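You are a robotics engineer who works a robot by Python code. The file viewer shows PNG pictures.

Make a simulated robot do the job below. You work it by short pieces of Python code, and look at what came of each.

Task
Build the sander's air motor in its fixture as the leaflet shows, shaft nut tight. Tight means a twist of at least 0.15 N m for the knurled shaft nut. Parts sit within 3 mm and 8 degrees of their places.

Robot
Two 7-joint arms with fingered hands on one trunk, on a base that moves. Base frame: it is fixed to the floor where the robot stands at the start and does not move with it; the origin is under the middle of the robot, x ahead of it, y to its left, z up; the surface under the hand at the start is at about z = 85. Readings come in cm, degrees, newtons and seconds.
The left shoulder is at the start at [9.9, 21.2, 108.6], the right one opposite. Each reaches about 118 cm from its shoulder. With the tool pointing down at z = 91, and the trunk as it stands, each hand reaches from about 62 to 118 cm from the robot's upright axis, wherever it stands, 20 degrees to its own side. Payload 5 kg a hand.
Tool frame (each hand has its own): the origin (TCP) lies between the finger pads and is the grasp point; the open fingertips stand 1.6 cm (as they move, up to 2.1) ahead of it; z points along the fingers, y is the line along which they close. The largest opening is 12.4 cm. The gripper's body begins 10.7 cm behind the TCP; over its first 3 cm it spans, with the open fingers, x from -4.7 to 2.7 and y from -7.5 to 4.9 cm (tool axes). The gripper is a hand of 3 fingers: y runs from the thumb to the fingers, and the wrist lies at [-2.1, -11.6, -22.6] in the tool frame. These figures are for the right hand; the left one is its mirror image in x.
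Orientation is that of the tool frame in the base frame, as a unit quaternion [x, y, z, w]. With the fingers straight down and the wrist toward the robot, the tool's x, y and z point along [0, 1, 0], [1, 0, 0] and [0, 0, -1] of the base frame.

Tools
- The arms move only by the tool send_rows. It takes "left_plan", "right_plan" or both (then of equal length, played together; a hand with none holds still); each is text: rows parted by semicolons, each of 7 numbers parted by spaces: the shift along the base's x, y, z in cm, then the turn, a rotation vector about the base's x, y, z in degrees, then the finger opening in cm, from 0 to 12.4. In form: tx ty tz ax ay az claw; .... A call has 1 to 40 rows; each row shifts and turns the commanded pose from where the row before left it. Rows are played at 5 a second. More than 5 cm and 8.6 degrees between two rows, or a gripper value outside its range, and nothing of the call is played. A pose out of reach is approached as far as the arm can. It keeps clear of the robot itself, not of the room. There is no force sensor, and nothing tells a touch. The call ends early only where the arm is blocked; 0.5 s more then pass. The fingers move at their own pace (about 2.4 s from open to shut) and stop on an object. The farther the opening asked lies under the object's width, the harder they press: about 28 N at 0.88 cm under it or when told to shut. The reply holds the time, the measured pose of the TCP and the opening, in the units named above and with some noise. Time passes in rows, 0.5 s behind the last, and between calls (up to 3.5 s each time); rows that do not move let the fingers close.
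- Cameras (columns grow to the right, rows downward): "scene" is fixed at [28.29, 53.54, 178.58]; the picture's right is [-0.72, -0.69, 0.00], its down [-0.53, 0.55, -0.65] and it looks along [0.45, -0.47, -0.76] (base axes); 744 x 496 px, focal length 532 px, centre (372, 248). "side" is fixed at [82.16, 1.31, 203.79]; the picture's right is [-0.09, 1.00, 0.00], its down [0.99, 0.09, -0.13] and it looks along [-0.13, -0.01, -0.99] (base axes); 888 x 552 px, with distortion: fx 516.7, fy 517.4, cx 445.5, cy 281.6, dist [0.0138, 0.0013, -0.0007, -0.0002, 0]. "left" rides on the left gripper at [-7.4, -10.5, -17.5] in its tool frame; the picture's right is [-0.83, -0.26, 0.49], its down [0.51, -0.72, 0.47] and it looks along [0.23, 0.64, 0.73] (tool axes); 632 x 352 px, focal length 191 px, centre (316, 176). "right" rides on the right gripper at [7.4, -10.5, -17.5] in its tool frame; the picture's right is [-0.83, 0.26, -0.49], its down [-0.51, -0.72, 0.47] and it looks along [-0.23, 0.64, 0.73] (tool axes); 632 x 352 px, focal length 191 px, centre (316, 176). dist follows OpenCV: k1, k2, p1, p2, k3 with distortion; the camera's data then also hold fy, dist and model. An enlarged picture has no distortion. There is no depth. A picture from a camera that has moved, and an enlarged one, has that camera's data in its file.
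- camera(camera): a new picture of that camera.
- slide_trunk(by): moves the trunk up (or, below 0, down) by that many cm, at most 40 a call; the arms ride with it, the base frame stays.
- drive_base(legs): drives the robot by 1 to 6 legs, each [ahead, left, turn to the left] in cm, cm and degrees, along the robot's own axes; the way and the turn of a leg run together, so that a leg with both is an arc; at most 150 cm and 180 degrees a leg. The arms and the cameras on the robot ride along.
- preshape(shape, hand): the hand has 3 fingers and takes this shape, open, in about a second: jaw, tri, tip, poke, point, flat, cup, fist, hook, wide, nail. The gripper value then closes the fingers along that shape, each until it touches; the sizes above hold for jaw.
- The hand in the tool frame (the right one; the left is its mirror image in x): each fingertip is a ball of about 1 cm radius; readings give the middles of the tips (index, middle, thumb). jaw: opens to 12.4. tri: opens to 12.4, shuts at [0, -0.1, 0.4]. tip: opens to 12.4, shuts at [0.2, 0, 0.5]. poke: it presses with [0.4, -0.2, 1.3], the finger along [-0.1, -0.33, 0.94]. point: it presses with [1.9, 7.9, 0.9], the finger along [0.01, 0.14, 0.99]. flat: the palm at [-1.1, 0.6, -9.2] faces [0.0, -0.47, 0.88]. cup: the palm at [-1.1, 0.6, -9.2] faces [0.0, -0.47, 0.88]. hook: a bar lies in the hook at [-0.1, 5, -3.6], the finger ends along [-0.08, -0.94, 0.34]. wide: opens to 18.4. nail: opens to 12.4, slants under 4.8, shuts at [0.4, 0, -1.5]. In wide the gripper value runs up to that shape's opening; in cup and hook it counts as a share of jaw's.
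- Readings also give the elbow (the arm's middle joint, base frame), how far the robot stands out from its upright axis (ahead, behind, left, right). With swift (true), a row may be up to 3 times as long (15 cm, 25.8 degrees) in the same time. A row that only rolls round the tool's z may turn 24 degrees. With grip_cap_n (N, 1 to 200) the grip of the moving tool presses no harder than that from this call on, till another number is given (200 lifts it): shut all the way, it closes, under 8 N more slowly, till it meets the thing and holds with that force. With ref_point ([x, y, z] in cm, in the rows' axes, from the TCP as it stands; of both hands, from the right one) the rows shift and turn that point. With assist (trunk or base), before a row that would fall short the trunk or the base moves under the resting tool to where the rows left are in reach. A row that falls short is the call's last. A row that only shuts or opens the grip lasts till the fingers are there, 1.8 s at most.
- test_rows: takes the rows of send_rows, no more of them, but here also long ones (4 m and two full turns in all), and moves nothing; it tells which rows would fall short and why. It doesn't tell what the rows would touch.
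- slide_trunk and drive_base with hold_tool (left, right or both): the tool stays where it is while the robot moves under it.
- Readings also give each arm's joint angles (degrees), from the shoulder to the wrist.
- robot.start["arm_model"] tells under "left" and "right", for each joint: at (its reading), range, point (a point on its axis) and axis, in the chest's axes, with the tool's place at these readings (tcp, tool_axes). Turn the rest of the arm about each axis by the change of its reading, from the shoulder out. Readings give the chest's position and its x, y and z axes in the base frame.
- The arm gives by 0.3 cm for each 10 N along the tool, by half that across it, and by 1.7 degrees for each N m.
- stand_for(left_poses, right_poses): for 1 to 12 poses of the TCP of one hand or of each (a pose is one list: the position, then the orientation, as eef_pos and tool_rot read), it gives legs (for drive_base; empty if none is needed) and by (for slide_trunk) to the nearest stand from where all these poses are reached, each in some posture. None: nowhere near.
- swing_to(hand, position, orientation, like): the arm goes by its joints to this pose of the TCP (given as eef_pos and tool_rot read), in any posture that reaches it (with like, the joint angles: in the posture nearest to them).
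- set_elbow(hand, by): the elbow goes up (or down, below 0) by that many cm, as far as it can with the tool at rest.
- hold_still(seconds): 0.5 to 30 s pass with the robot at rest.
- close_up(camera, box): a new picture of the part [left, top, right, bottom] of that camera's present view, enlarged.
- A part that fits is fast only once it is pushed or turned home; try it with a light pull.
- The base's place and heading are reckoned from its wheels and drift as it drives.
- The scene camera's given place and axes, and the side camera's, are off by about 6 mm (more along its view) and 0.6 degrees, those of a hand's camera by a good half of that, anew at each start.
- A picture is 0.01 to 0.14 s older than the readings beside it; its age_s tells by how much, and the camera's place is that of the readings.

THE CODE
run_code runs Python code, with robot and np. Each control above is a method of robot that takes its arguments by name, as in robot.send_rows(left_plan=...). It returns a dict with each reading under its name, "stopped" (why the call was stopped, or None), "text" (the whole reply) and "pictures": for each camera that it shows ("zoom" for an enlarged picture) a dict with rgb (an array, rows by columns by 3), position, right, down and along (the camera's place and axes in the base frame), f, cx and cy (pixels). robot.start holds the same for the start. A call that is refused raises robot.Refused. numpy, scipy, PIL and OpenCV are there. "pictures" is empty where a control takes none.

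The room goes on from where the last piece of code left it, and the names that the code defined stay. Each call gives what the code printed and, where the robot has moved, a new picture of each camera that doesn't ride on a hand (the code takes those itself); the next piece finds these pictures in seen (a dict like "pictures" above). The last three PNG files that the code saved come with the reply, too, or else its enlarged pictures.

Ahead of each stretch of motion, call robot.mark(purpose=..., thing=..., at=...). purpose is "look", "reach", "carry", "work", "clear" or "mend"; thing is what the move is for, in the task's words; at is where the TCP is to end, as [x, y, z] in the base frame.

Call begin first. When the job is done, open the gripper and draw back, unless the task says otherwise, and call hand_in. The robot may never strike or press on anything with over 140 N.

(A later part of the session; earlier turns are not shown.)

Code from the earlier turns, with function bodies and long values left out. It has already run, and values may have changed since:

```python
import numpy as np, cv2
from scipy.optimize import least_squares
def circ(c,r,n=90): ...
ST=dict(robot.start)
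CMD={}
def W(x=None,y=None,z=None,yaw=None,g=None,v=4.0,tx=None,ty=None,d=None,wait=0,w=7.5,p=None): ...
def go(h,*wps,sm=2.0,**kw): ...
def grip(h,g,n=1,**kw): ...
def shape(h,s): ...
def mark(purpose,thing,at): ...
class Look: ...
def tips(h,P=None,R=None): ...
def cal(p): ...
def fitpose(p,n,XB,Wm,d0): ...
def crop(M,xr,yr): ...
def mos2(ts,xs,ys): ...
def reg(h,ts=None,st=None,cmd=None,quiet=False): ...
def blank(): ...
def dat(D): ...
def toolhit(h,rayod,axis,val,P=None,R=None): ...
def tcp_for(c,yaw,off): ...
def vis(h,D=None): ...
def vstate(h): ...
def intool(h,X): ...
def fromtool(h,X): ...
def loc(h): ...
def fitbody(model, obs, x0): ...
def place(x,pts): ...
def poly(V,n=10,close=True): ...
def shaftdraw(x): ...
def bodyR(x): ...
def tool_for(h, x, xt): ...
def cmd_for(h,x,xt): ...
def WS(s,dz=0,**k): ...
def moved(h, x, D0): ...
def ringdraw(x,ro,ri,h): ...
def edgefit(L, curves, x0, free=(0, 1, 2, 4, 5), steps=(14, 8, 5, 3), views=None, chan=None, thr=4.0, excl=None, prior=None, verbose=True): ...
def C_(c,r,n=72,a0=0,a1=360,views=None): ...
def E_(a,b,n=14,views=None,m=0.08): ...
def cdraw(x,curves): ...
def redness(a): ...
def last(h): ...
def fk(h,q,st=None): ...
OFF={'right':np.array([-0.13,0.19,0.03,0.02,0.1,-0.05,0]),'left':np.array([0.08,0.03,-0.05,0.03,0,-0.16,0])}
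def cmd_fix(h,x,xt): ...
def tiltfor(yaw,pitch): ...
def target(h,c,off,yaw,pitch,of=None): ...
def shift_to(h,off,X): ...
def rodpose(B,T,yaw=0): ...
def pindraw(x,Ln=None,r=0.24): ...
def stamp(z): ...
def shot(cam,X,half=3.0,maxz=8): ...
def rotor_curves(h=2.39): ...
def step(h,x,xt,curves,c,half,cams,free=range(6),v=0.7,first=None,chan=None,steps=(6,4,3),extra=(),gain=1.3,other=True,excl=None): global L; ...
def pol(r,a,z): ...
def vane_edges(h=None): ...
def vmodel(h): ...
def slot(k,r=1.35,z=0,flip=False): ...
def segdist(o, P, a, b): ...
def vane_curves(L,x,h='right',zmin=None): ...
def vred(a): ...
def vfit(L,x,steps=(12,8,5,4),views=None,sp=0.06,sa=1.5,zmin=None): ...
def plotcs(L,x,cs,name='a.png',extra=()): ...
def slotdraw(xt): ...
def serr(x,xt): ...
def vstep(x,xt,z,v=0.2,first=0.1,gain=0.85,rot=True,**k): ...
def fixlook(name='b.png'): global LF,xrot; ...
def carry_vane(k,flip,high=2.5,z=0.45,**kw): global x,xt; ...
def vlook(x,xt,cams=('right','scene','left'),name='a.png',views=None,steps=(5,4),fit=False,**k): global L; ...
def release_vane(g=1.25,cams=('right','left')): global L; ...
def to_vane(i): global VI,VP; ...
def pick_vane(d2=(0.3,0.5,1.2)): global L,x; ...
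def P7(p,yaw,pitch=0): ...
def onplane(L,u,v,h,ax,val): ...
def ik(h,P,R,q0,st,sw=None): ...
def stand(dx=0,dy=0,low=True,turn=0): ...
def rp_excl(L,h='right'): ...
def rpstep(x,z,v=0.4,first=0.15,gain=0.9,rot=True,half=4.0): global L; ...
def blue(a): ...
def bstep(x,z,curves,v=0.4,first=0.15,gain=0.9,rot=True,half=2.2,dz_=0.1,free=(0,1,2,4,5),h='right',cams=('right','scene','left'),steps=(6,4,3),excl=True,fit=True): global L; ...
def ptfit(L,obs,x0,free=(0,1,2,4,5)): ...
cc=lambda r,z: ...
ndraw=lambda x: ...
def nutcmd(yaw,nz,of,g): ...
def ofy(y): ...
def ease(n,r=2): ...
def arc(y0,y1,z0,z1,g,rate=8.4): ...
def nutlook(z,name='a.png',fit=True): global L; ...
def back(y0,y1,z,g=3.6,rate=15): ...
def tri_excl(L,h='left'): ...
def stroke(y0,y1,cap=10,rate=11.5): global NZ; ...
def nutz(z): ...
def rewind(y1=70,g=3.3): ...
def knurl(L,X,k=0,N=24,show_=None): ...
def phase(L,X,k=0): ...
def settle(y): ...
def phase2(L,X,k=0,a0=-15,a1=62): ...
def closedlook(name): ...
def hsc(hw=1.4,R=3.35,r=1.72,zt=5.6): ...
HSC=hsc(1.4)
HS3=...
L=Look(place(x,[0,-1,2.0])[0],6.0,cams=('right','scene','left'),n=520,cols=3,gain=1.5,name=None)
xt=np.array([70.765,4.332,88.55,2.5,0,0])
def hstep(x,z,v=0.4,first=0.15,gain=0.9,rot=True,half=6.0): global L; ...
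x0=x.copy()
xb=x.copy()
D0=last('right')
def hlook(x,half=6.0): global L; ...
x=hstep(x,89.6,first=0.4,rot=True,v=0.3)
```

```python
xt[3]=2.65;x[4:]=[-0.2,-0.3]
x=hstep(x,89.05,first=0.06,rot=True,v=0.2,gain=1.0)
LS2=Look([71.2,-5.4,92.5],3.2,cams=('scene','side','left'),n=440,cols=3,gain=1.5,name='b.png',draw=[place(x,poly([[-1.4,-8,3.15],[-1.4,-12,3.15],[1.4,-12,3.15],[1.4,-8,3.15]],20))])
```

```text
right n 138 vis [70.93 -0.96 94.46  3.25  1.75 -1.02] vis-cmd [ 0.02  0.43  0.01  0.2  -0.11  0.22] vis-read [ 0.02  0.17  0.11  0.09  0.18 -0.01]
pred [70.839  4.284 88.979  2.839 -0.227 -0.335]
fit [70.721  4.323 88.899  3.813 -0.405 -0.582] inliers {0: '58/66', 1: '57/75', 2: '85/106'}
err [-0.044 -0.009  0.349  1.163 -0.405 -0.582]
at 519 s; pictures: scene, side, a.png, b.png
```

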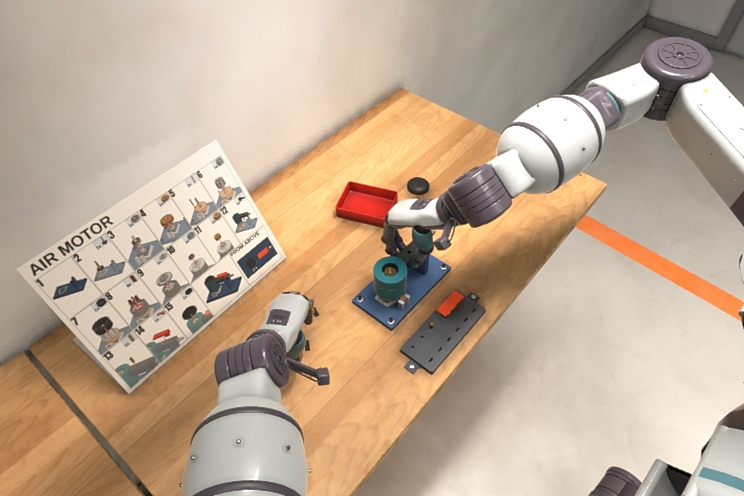

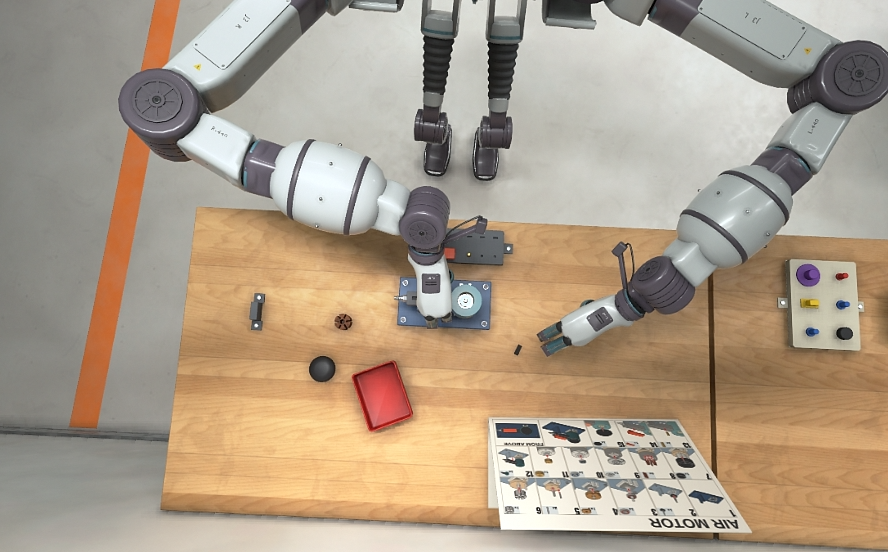

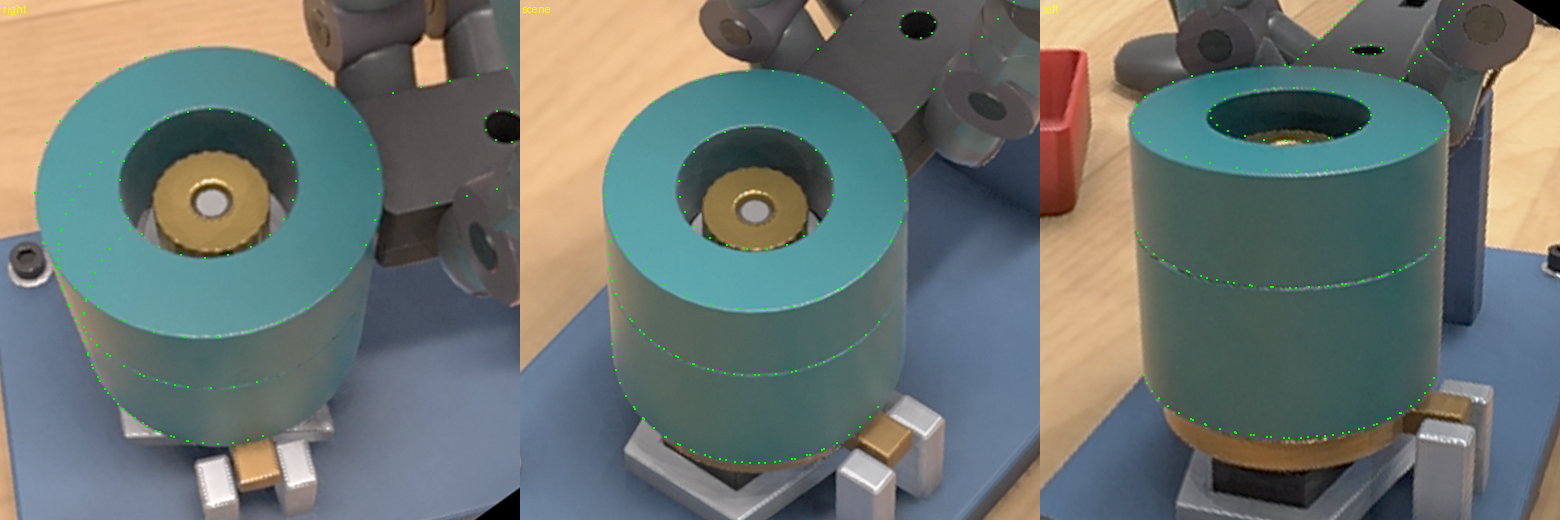

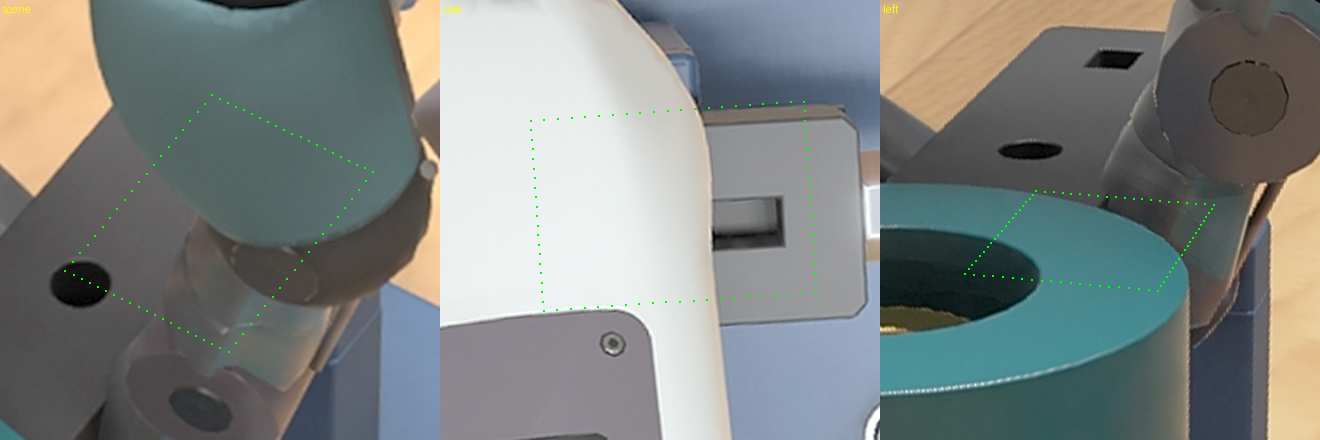

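```python
xb=x.copy();D0=last('right')
go('right',W(d=[-0.06,0.0,-0.1],v=0.15),W(d=[0,0,-0.42],v=0.2),sm=1,quiet=True)
loc('right');reg('left',quiet=True);x=moved('right',xb,D0);print('pred',x.round(3))
x=hlook(x)
```

```text
right n 139 vis [70.87 -1.   94.05  3.21  1.79 -1.17] vis-cmd [ 0.01  0.4   0.13  0.16 -0.07  0.07] vis-read [-0.03  0.13  0.04  0.05  0.14 -0.08]
pred [70.677  4.289 88.497  3.77  -0.364 -0.73 ]
fit [70.65   4.317 88.553  3.81  -0.089 -0.524] inliers {0: '61/69', 1: '81/88', 2: '119/132'}
err [-0.115 -0.015  0.003  1.16  -0.089 -0.524]
at 520 s; pictures: scene, side, a.png
```

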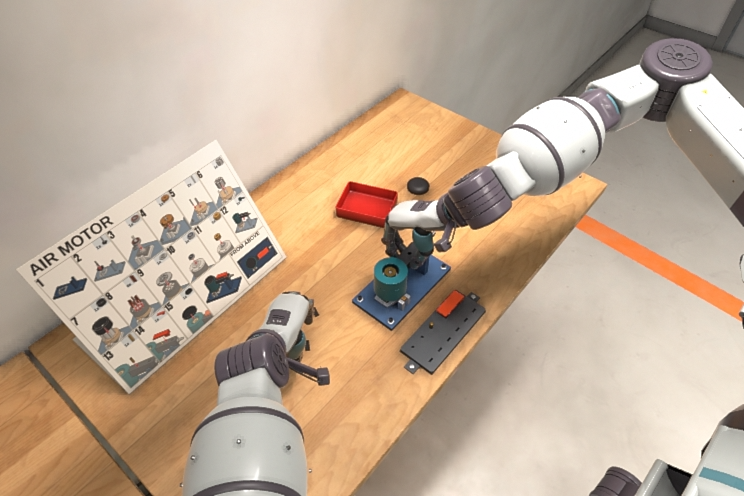

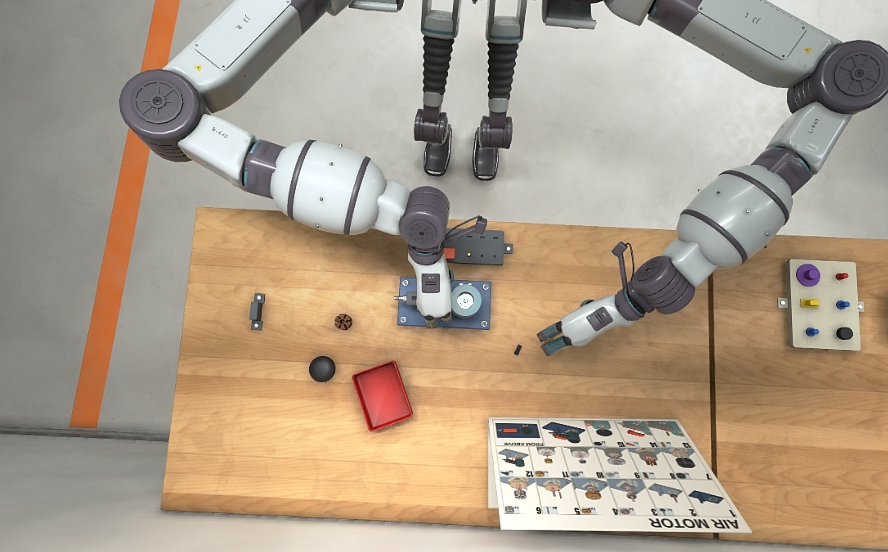

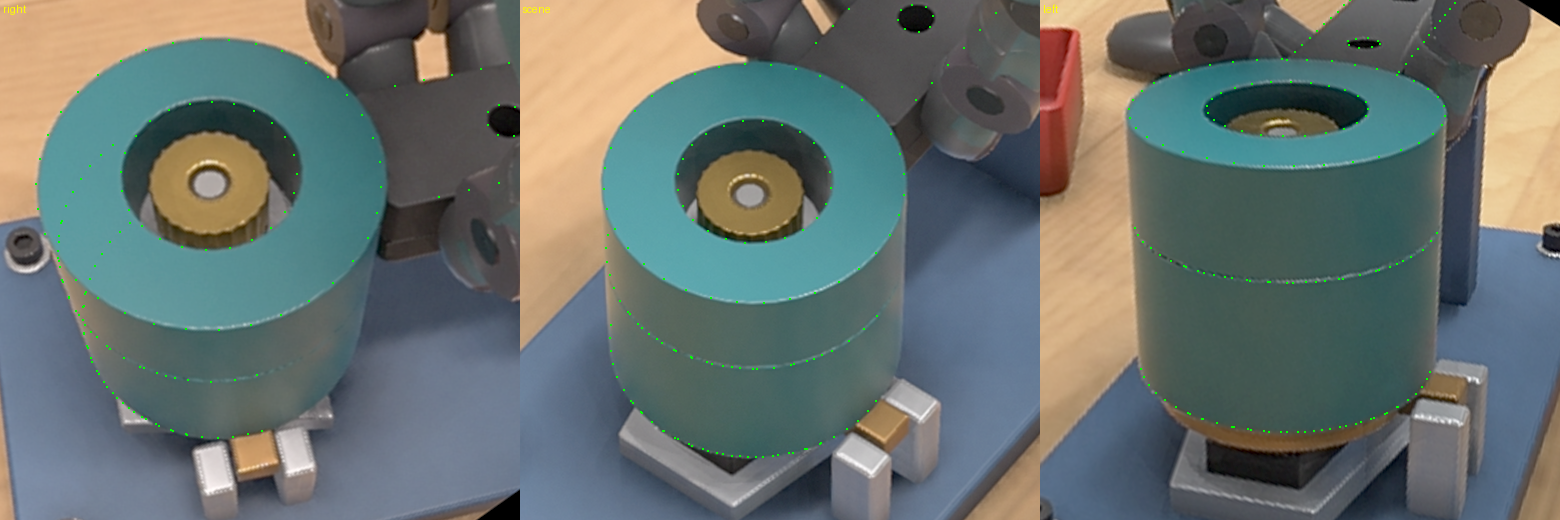

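```python
mark('clear','housing',CMD['right'][:3]+[0,0,5])
grip('right',4.6,n=2,grip_cap_n=200)
loc('right');reg('left',quiet=True);x=hlook(x);xH=x.copy()
print('valve hole',place(xH,[0,-6.22,5.6]),'rect',place(xH,[0,-10.8,5.6]))
LV=Look([59.4,1.0,86.6],5.0,cams=('left','scene','side'),n=520,cols=3,gain=1.3,name='b.png')
```

```text
right t 521.2 meas [70.82 -1.12 93.9   3.24  1.57 -1.01  4.63] err [-0.03  0.27 -0.02  0.19 -0.3   0.23] tips [[1.21, 3.26, 0.5], [-1.28, 3.29, 0.52], [0.07, -3.41, 0.34]]
right n 135 vis [70.86 -0.99 93.89  3.35  1.74 -1.01] vis-cmd [ 0.01  0.4  -0.04  0.3  -0.12  0.23] vis-read [ 0.04  0.13 -0.01  0.11  0.17 -0.  ]
fit [70.676  4.322 88.56   3.436 -0.117 -0.615] inliers {0: '53/68', 1: '83/87', 2: '122/137'}
err [-0.089 -0.01   0.01   0.786 -0.117 -0.615]
valve hole [[70.988 -1.875 94.176]] rect [[71.263 -6.447 94.189]]
at 521 s; pictures: scene, side, a.png, b.png
```

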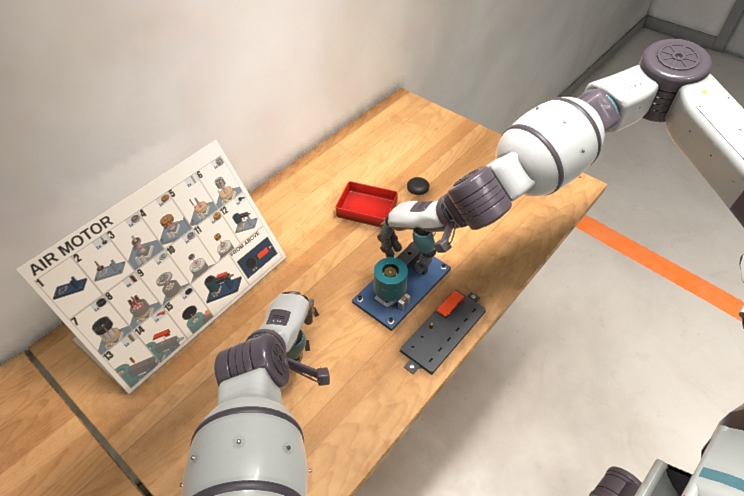

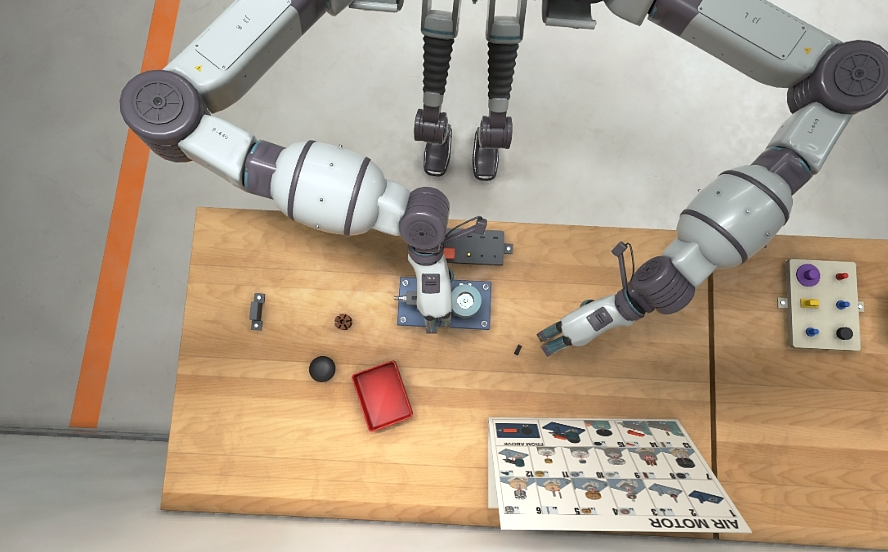

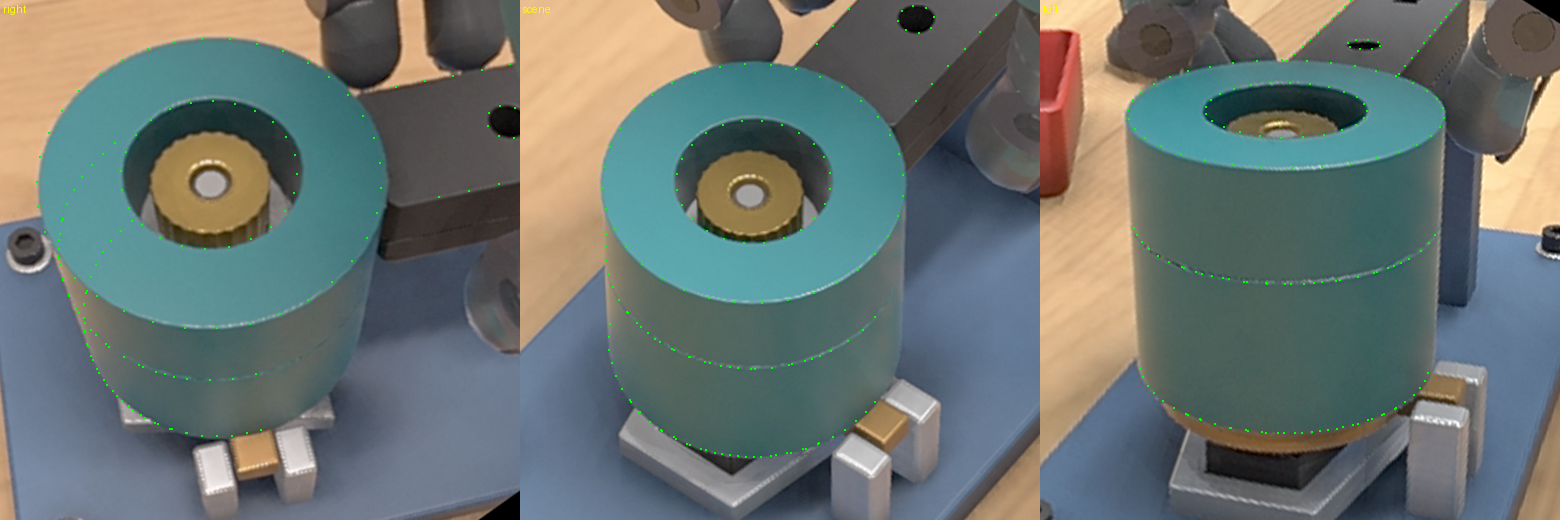

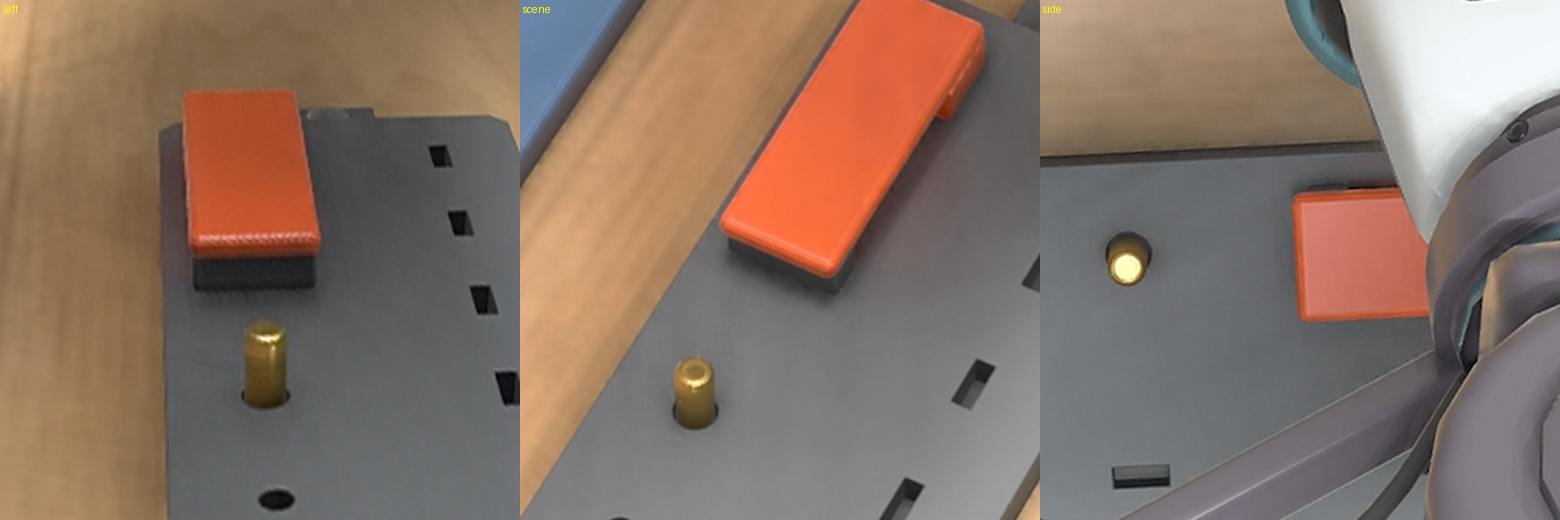

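```python
VPIN=LV.tri((265,326),(694,370),(1126,268));print(VPIN);VPIN=VPIN[0]
mark('reach','valve pin',[59.3,4.3,87.6])
go('right',W(d=[0,0,3.5],v=1.6),W(64,1.5,99.5,yaw=-3,tx=0,ty=-2.5,g=7,v=3),W(61.5,3,99,yaw=-7.5,g=9,v=2.5),check=True)
shape('right','tip')
OFF['right']=np.array([-0.05,0.42,0.02,0.25,0.05,0.1,0]);PP=np.array([-0.04,0.25,1.82])
s=target('right',[VPIN[0],VPIN[1],85.73+0.55],PP,-7.5,-3.5);print(s)
go('right',WS(s,4.5,g=3.5,v=1.6),WS(s,1.6,g=1.9,v=1.4),WS(s,v=0.7),check=True)
loc('right');reg('left',quiet=True);print('shift',shift_to('right',PP,[VPIN[0],VPIN[1],85.73]),ST['right_elbow'])
L=Look(VPIN-[0,0,0.3],2.6,cams=('right','scene','left'),n=440,cols=3,gain=1.4,name='a.png',draw=[[VPIN],[fromtool('right',PP)]])
LF=Look([71,-2,94],6.5,cams=('scene','side','left'),n=520,cols=3,gain=1.5,name=None)
HS4=HSC+[C_([0,0,0],3.35,40,70,190,views=(0,)),C_([0,0,0],3.35,40,30,160,views=(2,))]
xH=edgefit(LF,HS4,xH,free=range(6),steps=(5,4,3),thr=3);LF.plot('b.png',draw=cdraw(xH,HS4))
```

```text
(array([59.33 ,  4.317, 87.199]), array([0.014, 0.02 , 0.02 ]))
right t 523.5 meas [61.34  3.1  99.03 -7.06 -0.14 -2.27  8.41] err [-0.16  0.1   0.03  0.44 -0.14  0.23] tips [[1.3, 5.23, 0.49], [-1.23, 5.19, 0.56], [-0.12, -5.27, 0.4]]
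right t 524.4 meas [61.5   3.21 99.03 -7.06 -0.14 -2.27 11.57] err [ 0.    0.21  0.03  0.44 -0.14  0.23] tips [[-0.01, 7.03, 0.44], [-1.31, -0.43, -4.96], [0.02, -7.21, 0.2]]
[59.028  3.984 88.061 -7.75  -0.507 -3.57  11.6  ]
right t 527.9 meas [58.88  4.3  88.07 -7.63 -0.61 -3.13  1.89] err [-0.15  0.32  0.01  0.12 -0.11  0.44] tips [[0.12, 1.85, 0.44], [-1.32, -0.47, -5.6], [-0.03, -2.03, 0.32]]
right n 129 vis [58.85  4.43 87.92 -7.62 -0.52 -3.26] vis-cmd [-0.17  0.45 -0.14  0.13 -0.01  0.31] vis-read [-0.03  0.13 -0.15  0.01  0.1  -0.13]
shift [ 0.13  -0.028 -0.385] [53.05, -38.16, 121.3]
fit [70.77   4.225 88.523  3.029 -0.383 -1.166] inliers {0: '79/91', 1: '47/69', 2: '82/88'}
at 528 s; pictures: scene, side, a.png, b.png
```

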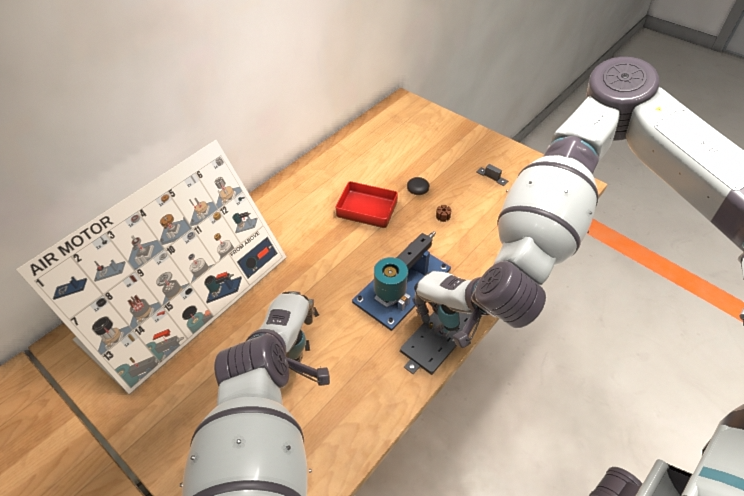

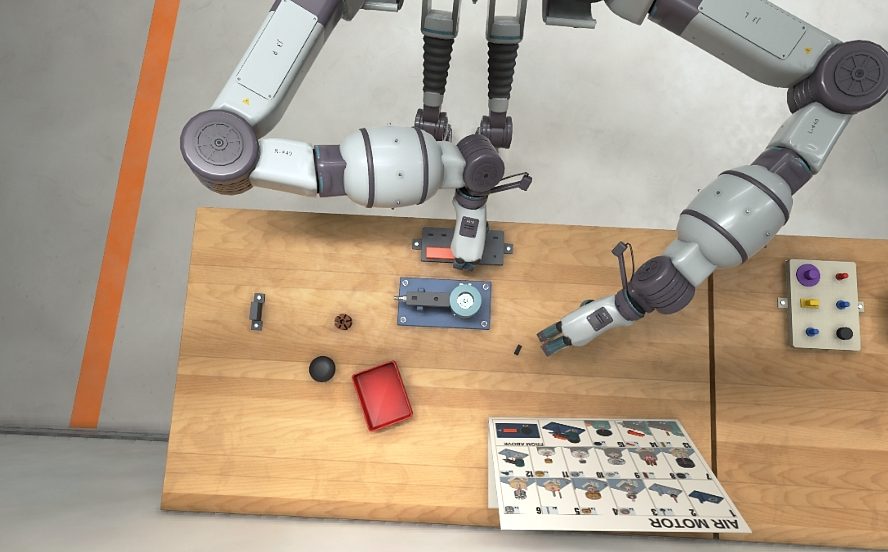

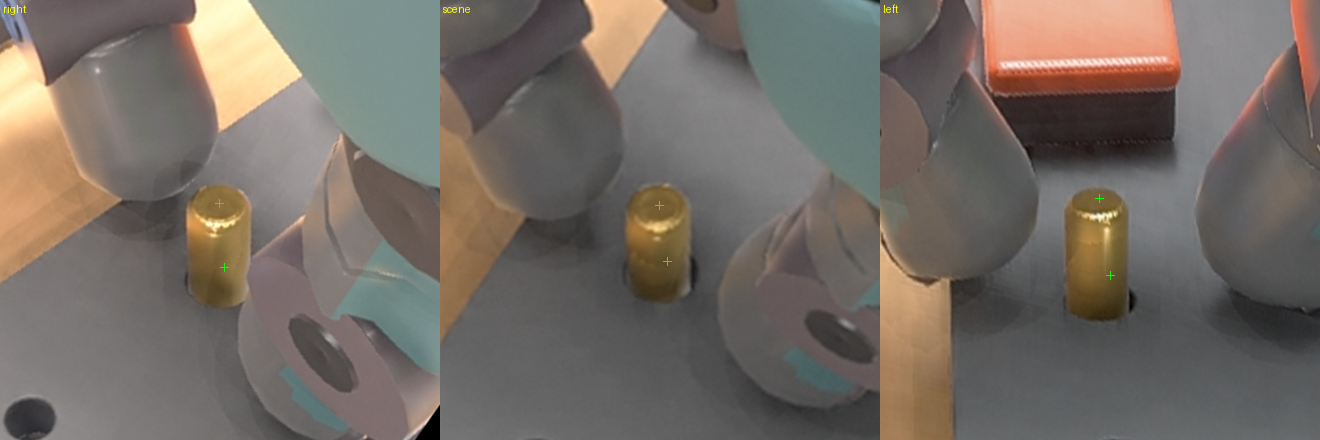

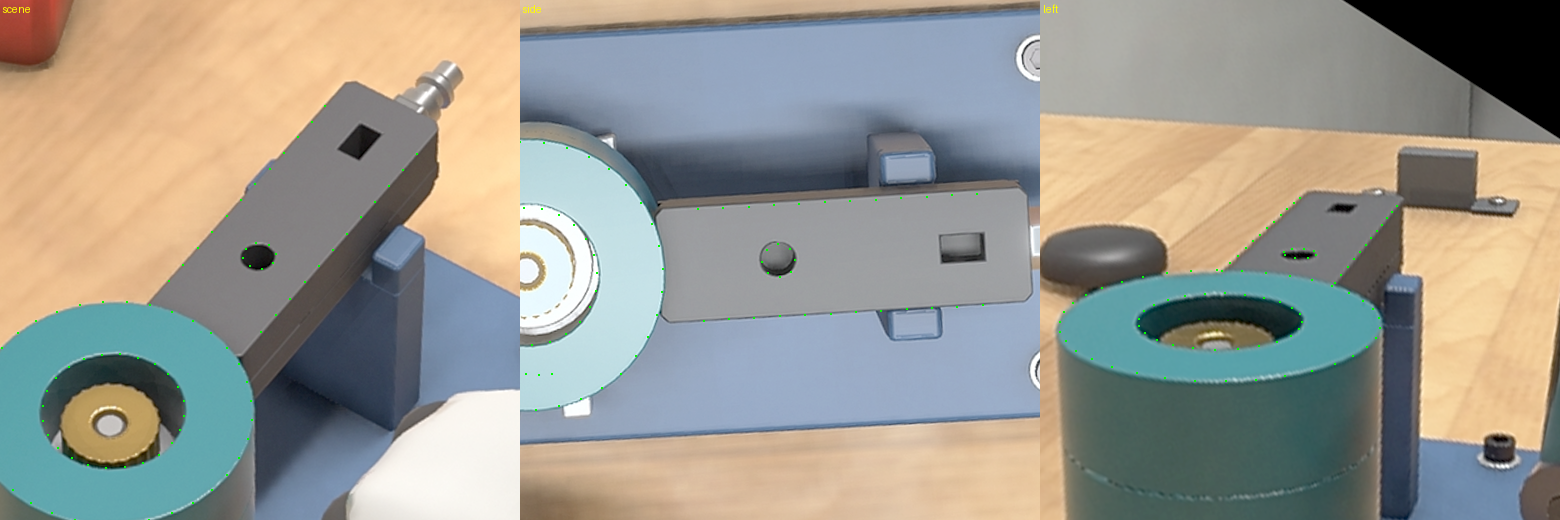

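```python
VH_=LF.tri((257,256),(777,258),(1298,254));RH_=LF.tri((360,142),(962.5,248),(1342,207.5));print(VH_,RH_)
VHO=VH_[0];RHO=RH_[0];print([LF.onz(u,v,RHO[2]).round(2) for u,v in((939,235),(984,233),(986,261),(941,263))])
go('right',W(d=[0.17,-0.03,-0.36],g=1.3,v=0.3),sm=1,quiet=True,grip_cap_n=7)
grip('right',0,n=3,grip_cap_n=7)
loc('right');tz=intool('right',VPIN);print('top in tool',tz)
mark('carry','valve pin',[VHO[0],VHO[1],96])
go('right',W(d=[0,0,1.5],v=0.4),W(d=[0.4,0,1.3],v=1.0),quiet=True)
loc('right');reg('left',quiet=True)
L=Look(fromtool('right',tz+[0,0,1.3]),2.2,cams=('right','scene','left'),n=480,cols=3,gain=1.4,name='a.png',draw=[[fromtool('right',tz)]])
```

```text
(array([71.037, -1.942, 94.158]), array([0.005, 0.018, 0.017])) (array([71.282, -6.57 , 94.147]), array([0.017, 0.008, 0.011]))
[array([71.62, -5.98, 94.15]), array([71.67, -7.11, 94.15]), array([70.96, -7.16, 94.15]), array([70.91, -6.03, 94.15])]
right t 530.9 meas [59.07  4.29 87.88 -7.54 -0.53 -3.05  0.32] err [-0.13  0.34  0.18  0.21 -0.02  0.52] tips [[0.3, 1.1, 0.46], [-1.28, -0.55, -6.69], [-0.02, -1.23, 0.48]]
right n 121 vis [59.02  4.44 87.89 -7.59 -0.37 -3.18] vis-cmd [-0.18  0.49  0.19  0.16  0.14  0.39] vis-read [-0.05  0.15  0.01 -0.05  0.16 -0.13]
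top in tool [-0.085  0.284  0.707]
right n 147 vis [59.55  4.42 90.57 -7.61 -0.48 -3.27] vis-cmd [-0.05  0.47  0.07  0.14  0.03  0.3 ] vis-read [-0.03  0.06  0.05  0.01  0.06 -0.05]
at 533 s; pictures: scene, side, a.png
```

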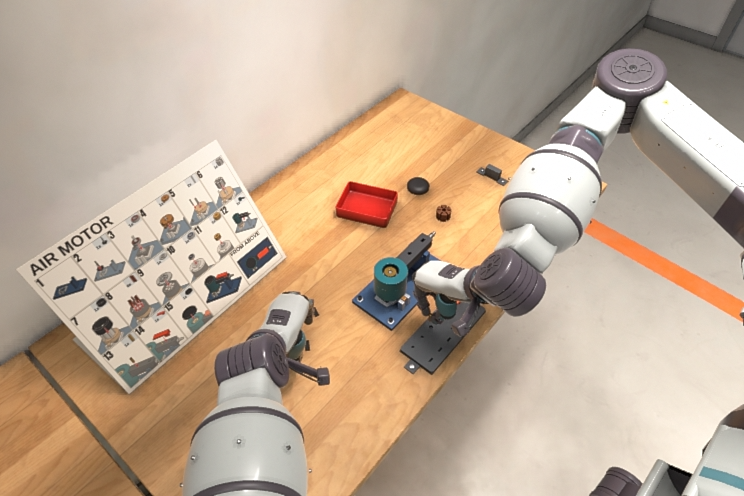

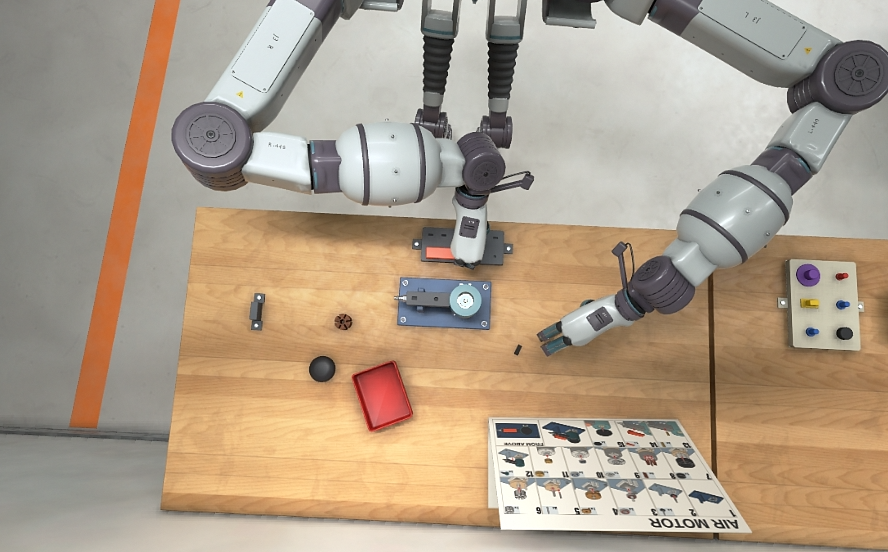

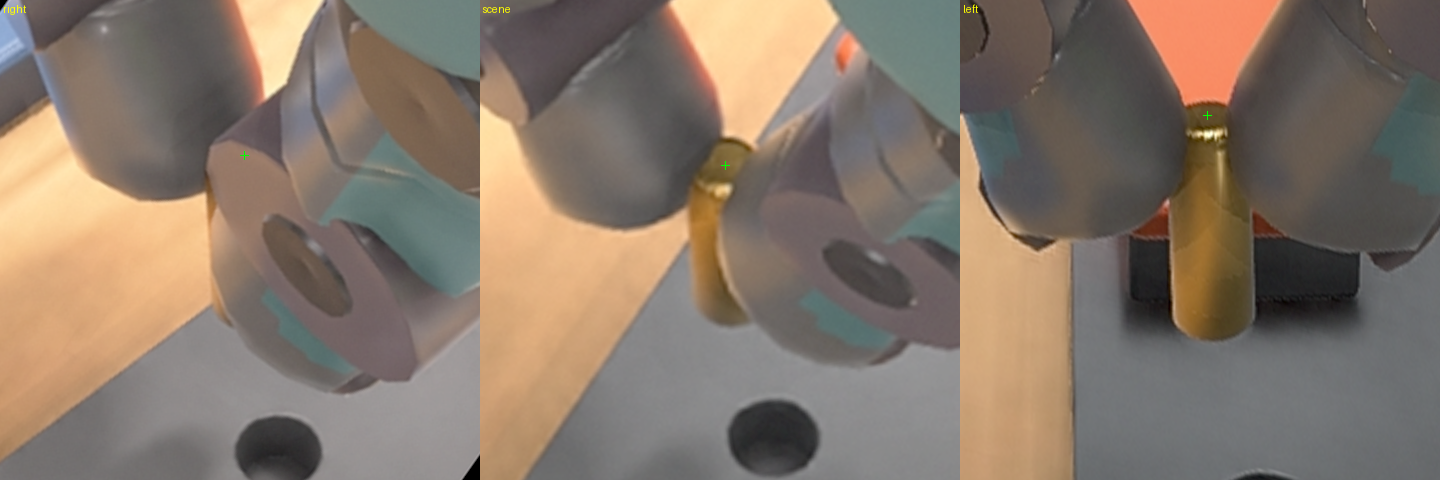

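```python
import inspect
print(CMD, OFF)
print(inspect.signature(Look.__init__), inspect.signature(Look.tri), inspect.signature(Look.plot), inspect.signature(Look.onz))
print(vstate('right'), tz)
PT=fromtool('right',tz);print(PT)
L=Look(PT-[0,0,1.1],2.0,cams=('right','scene','left'),n=520,cols=3,gain=1.3,name='a.png')
```

```text
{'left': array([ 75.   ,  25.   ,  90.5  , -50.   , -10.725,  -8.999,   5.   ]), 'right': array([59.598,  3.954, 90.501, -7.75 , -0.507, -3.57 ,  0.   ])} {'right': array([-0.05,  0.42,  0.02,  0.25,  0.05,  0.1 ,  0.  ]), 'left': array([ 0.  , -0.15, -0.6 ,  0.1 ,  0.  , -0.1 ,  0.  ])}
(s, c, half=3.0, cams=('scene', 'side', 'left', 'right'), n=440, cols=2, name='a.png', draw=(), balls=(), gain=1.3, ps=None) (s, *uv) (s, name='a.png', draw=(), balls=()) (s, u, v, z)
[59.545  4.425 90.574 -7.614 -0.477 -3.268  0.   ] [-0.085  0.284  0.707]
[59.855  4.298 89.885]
at 533 s; pictures: a.png
```

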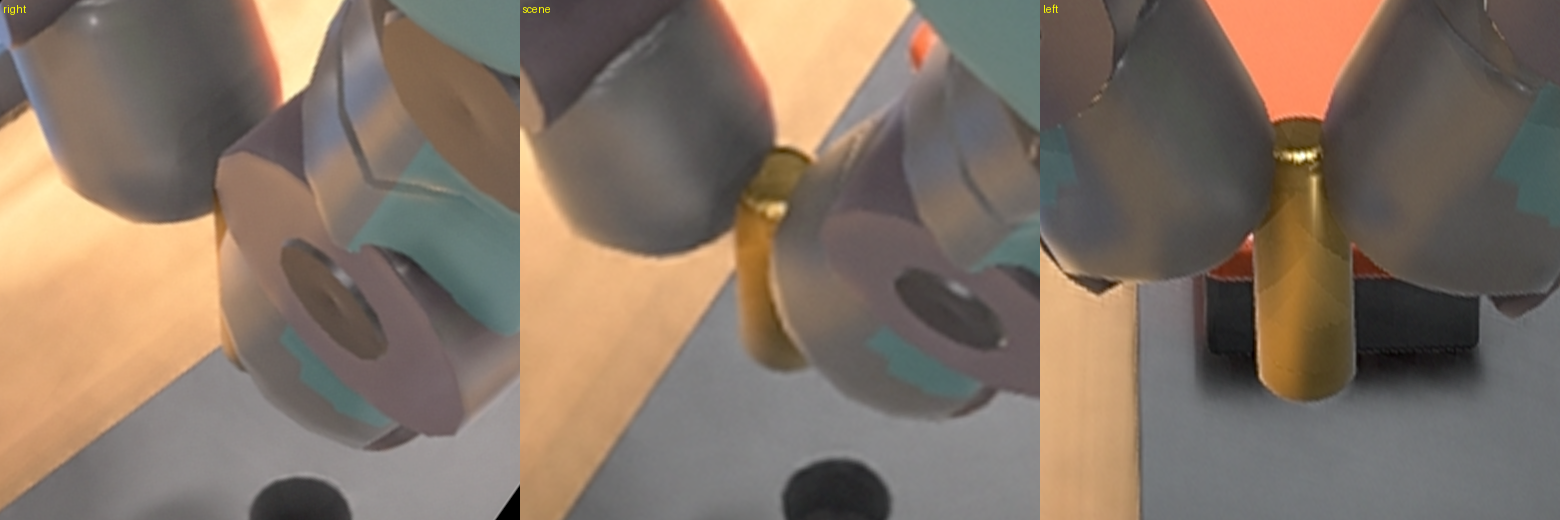

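```python
T=L.tri((780,178),(1298,138));B=L.tri((785,340),(1306,372));print(T,B)
T=np.array(T[0] if isinstance(T,tuple) else T);B=np.array(B[0] if isinstance(B,tuple) else B)
print(np.linalg.norm(T-B))
xp=rodpose(B,T);print(xp)
Lp=np.linalg.norm(T-B)
PC=[C_([0,0,0],0.375,61,0,363),C_([0,0,Lp],0.375,61,0,363)]
L.plot('a.png',draw=cdraw(xp,PC))
```

```text
(array([59.874,  4.251, 89.83 ]), array([0.009, 0.009])) (array([59.789,  4.339, 87.781]), array([0.017, 0.017]))
2.052181936744561
[59.789  4.339 87.781  0.     2.465  2.367]
at 533 s; pictures: a.png
```

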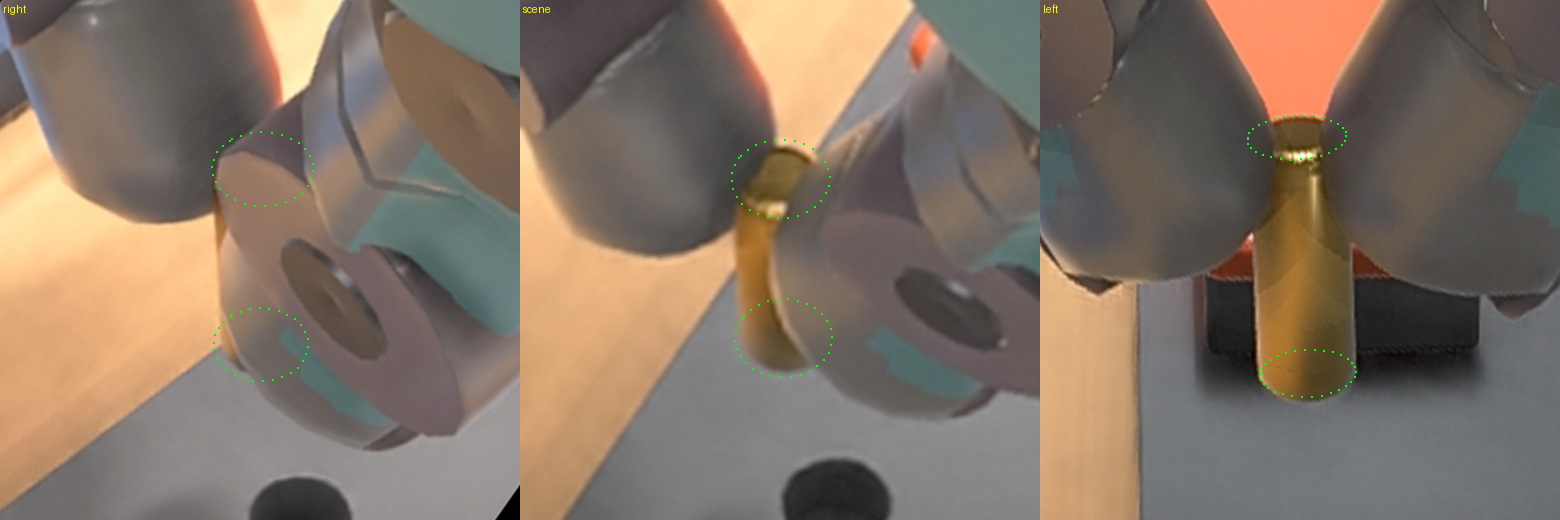

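```python
def silfit(L,pts,x0,r=0.375,free=(0,1,4,5),fr=False):
    x=np.array(x0,float);free=list(free)
    rays=[L.ray(u,v) for u,v in pts]
    def f(y):
        xx=x.copy();xx[free]=y[:len(free)];a=bodyR(xx)[:,2];rr=y[-1] if fr else r;o=[]
        for p,d in rays:
            n=np.cross(a,d);n/=np.linalg.norm(n);o.append(abs((np.array(p)-xx[:3])@n)-rr)
        return np.array(o)
    y0=list(x[free])+([r] if fr else [])
    s=least_squares(f,y0,x_scale=[.1 if i<3 else 3 for i in free]+([.1] if fr else []));x[free]=s.x[:len(free)];print('sil',x.round(3),s.x[-1],s.fun.round(3));return x
print(L.ray(100,100))
xp2=silfit(L,[(215,195),(218,270),(222,340),(737,215),(739,280),(742,338),(1254,245),(1256,310),(1258,375),(1351,250),(1354,310),(1356,370)],xp,fr=True)
L.plot('a.png',draw=cdraw(xp2,PC))
```

```text
(array([ 49.053,  13.426, 107.129]), array([ 0.531, -0.38 , -0.757]))
sil [59.798  4.24  87.781  0.    -0.019  1.614] 0.3779876054049631 [ 0.004  0.008  0.002 -0.011 -0.003 -0.005 -0.002  0.002  0.006 -0.009  0.002  0.006]
at 533 s; pictures: a.png
```

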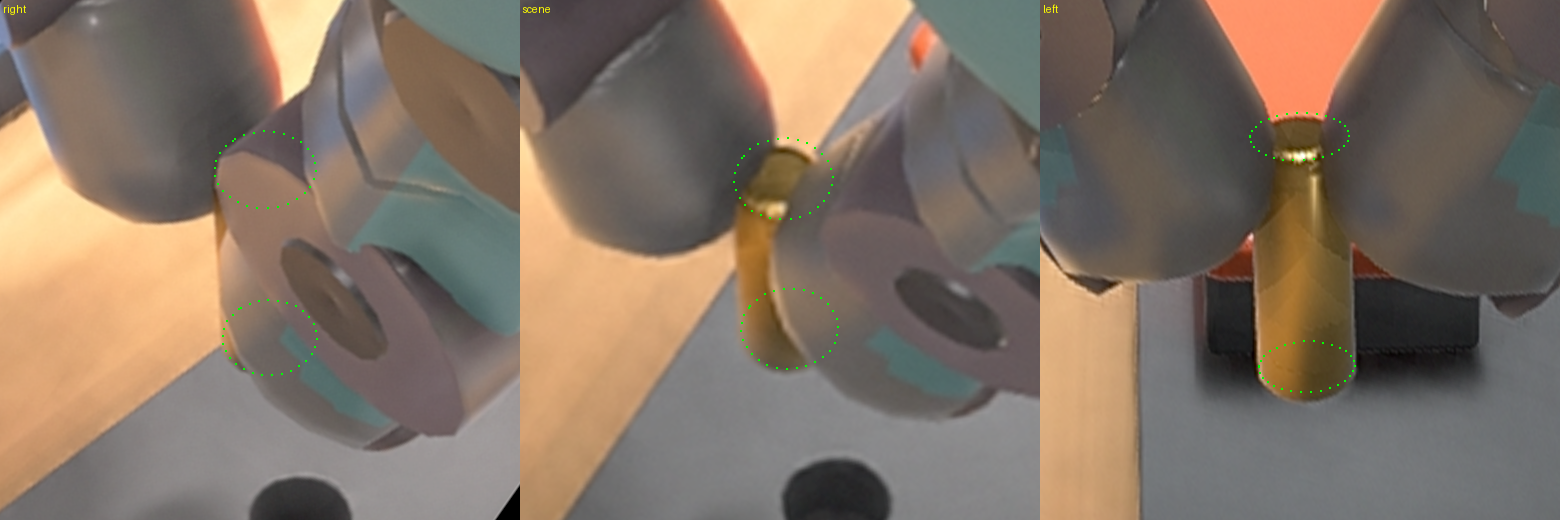

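```python
xp=xp2.copy();xp[:3]-=bodyR(xp)[:,2]*0.1;Lp=2.15
PC=[C_([0,0,0.06],0.375,61,0,363),C_([0,0,Lp-0.06],0.375,61,0,363)]
OFF['right'][:6]=[0.0,0.43,0.03,0.3,0.05,0.25]
xt=np.r_[VHO[0],VHO[1],94.158+0.6,0,0,0]
D0=last('right')
s=cmd_fix('right',xp,xt);print(s)
mark('carry','valve pin',s[:3])
go('right',W(x=CMD['right'][0]+1.0,y=CMD['right'][1]-1.0,z=97.0,v=3),W(x=s[0]-3,y=s[1]+0.8,z=s[2]+2.2,v=3),WS(s,1.2,v=2),WS(s,v=0.6),quiet=True)
loc('right');reg('left',quiet=True)
x=moved('right',xp,D0);print('pred',x.round(3))
L=Look(x[:3]+[0,0,0.4],2.0,cams=('right','scene','left','side'),n=520,cols=2,gain=1.3,name=None)
HC=circ(VHO,0.425)
L.plot('a.png',draw=cdraw(x,PC)+[HC] if isinstance(cdraw(x,PC),list) else cdraw(x,PC))
```

```text
[70.706 -2.188 97.613 -7.921 -0.508 -5.131  0.   ]
right n 162 vis [70.7  -1.64 97.72 -7.55 -0.4  -4.9 ] vis-cmd [-0.01  0.55  0.11  0.37  0.11  0.23] vis-read [ 0.04  0.19  0.1   0.08  0.09 -0.06]
pred [71.033 -1.817 94.837  0.071  0.053 -0.015]
at 535 s; pictures: scene, side, a.png
```

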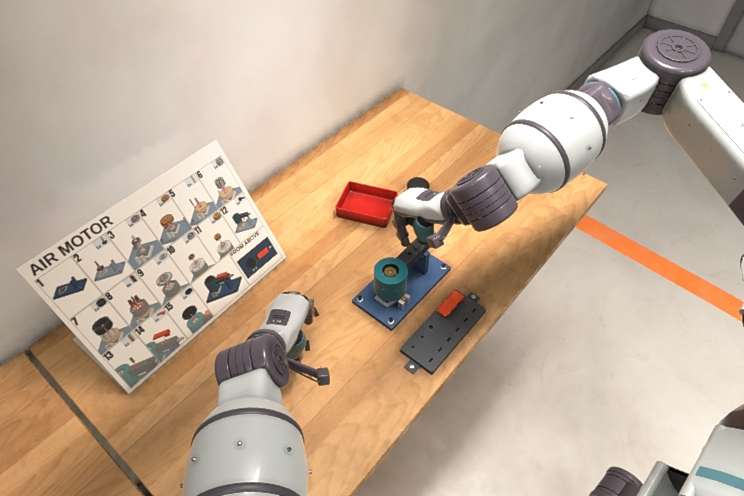

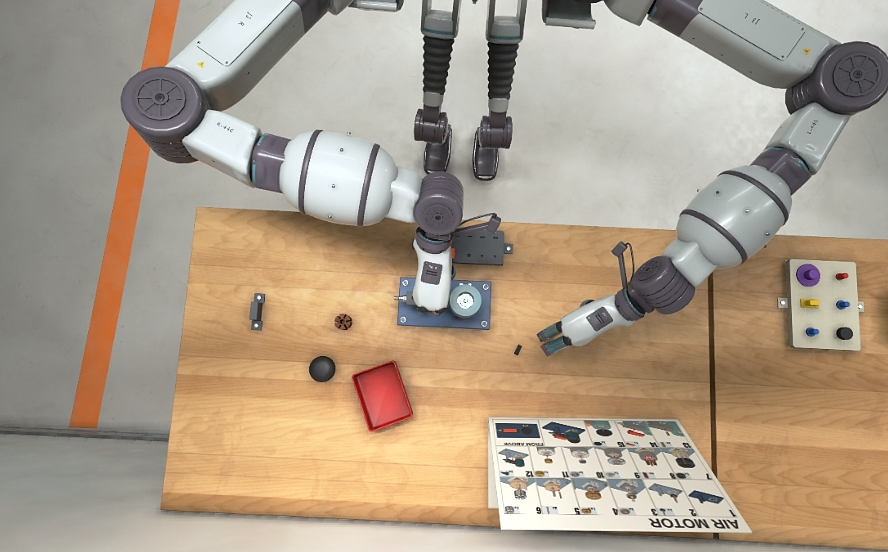

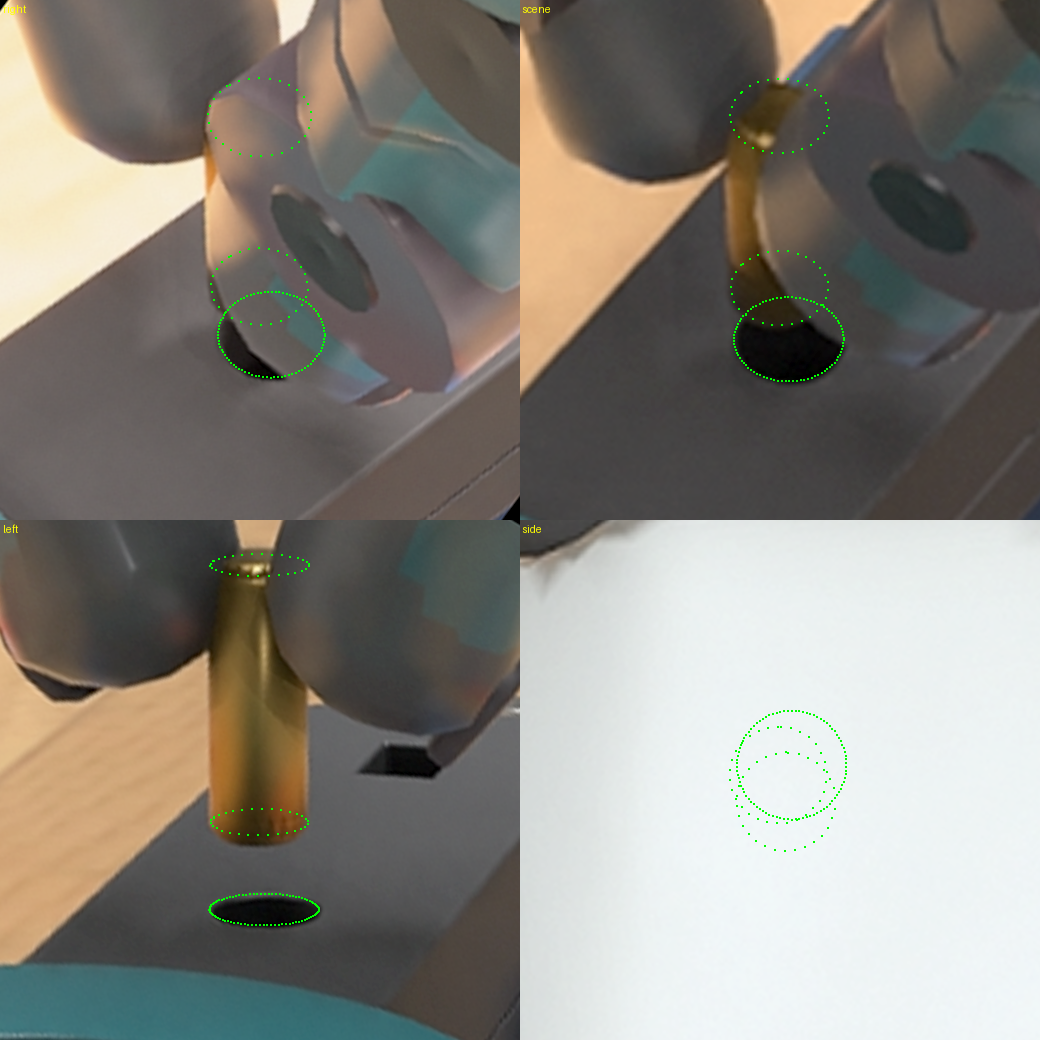

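```python
xs=silfit(L,[(206,150),(206,195),(727,170),(728,270),(210,660),(209,740),(209,820),(307,700),(308,760),(308,820)],x,free=(0,1,5))
x[:2]=[71.04,-1.81];x[2]-=0.03
xt=np.r_[VHO[0],VHO[1],94.158,0,0,0]
x=bstep(x,94.26,PC,gain=1.0,rot=False,half=1.6,dz_=0.4,fit=False)
L.plot('a.png',draw=cdraw(x,PC)+[HC])
```

```text
sil [71.03  -1.782 94.837  0.071  0.053 -0.019] -0.019287155833704144 [-0.006  0.     0.008  0.002 -0.005  0.004  0.005 -0.004  0.006  0.007]
right n 156 vis [70.74 -1.86 97.07 -7.56 -0.4  -4.86] vis-cmd [0.04 0.46 0.   0.36 0.11 0.27] vis-read [ 0.08  0.16  0.03  0.06  0.16 -0.1 ]
pred [71.077 -2.03  94.154  0.059  0.055  0.025]
err [ 0.039 -0.088 -0.004  0.059  0.055  0.025]
at 536 s; pictures: scene, side, a.png
```

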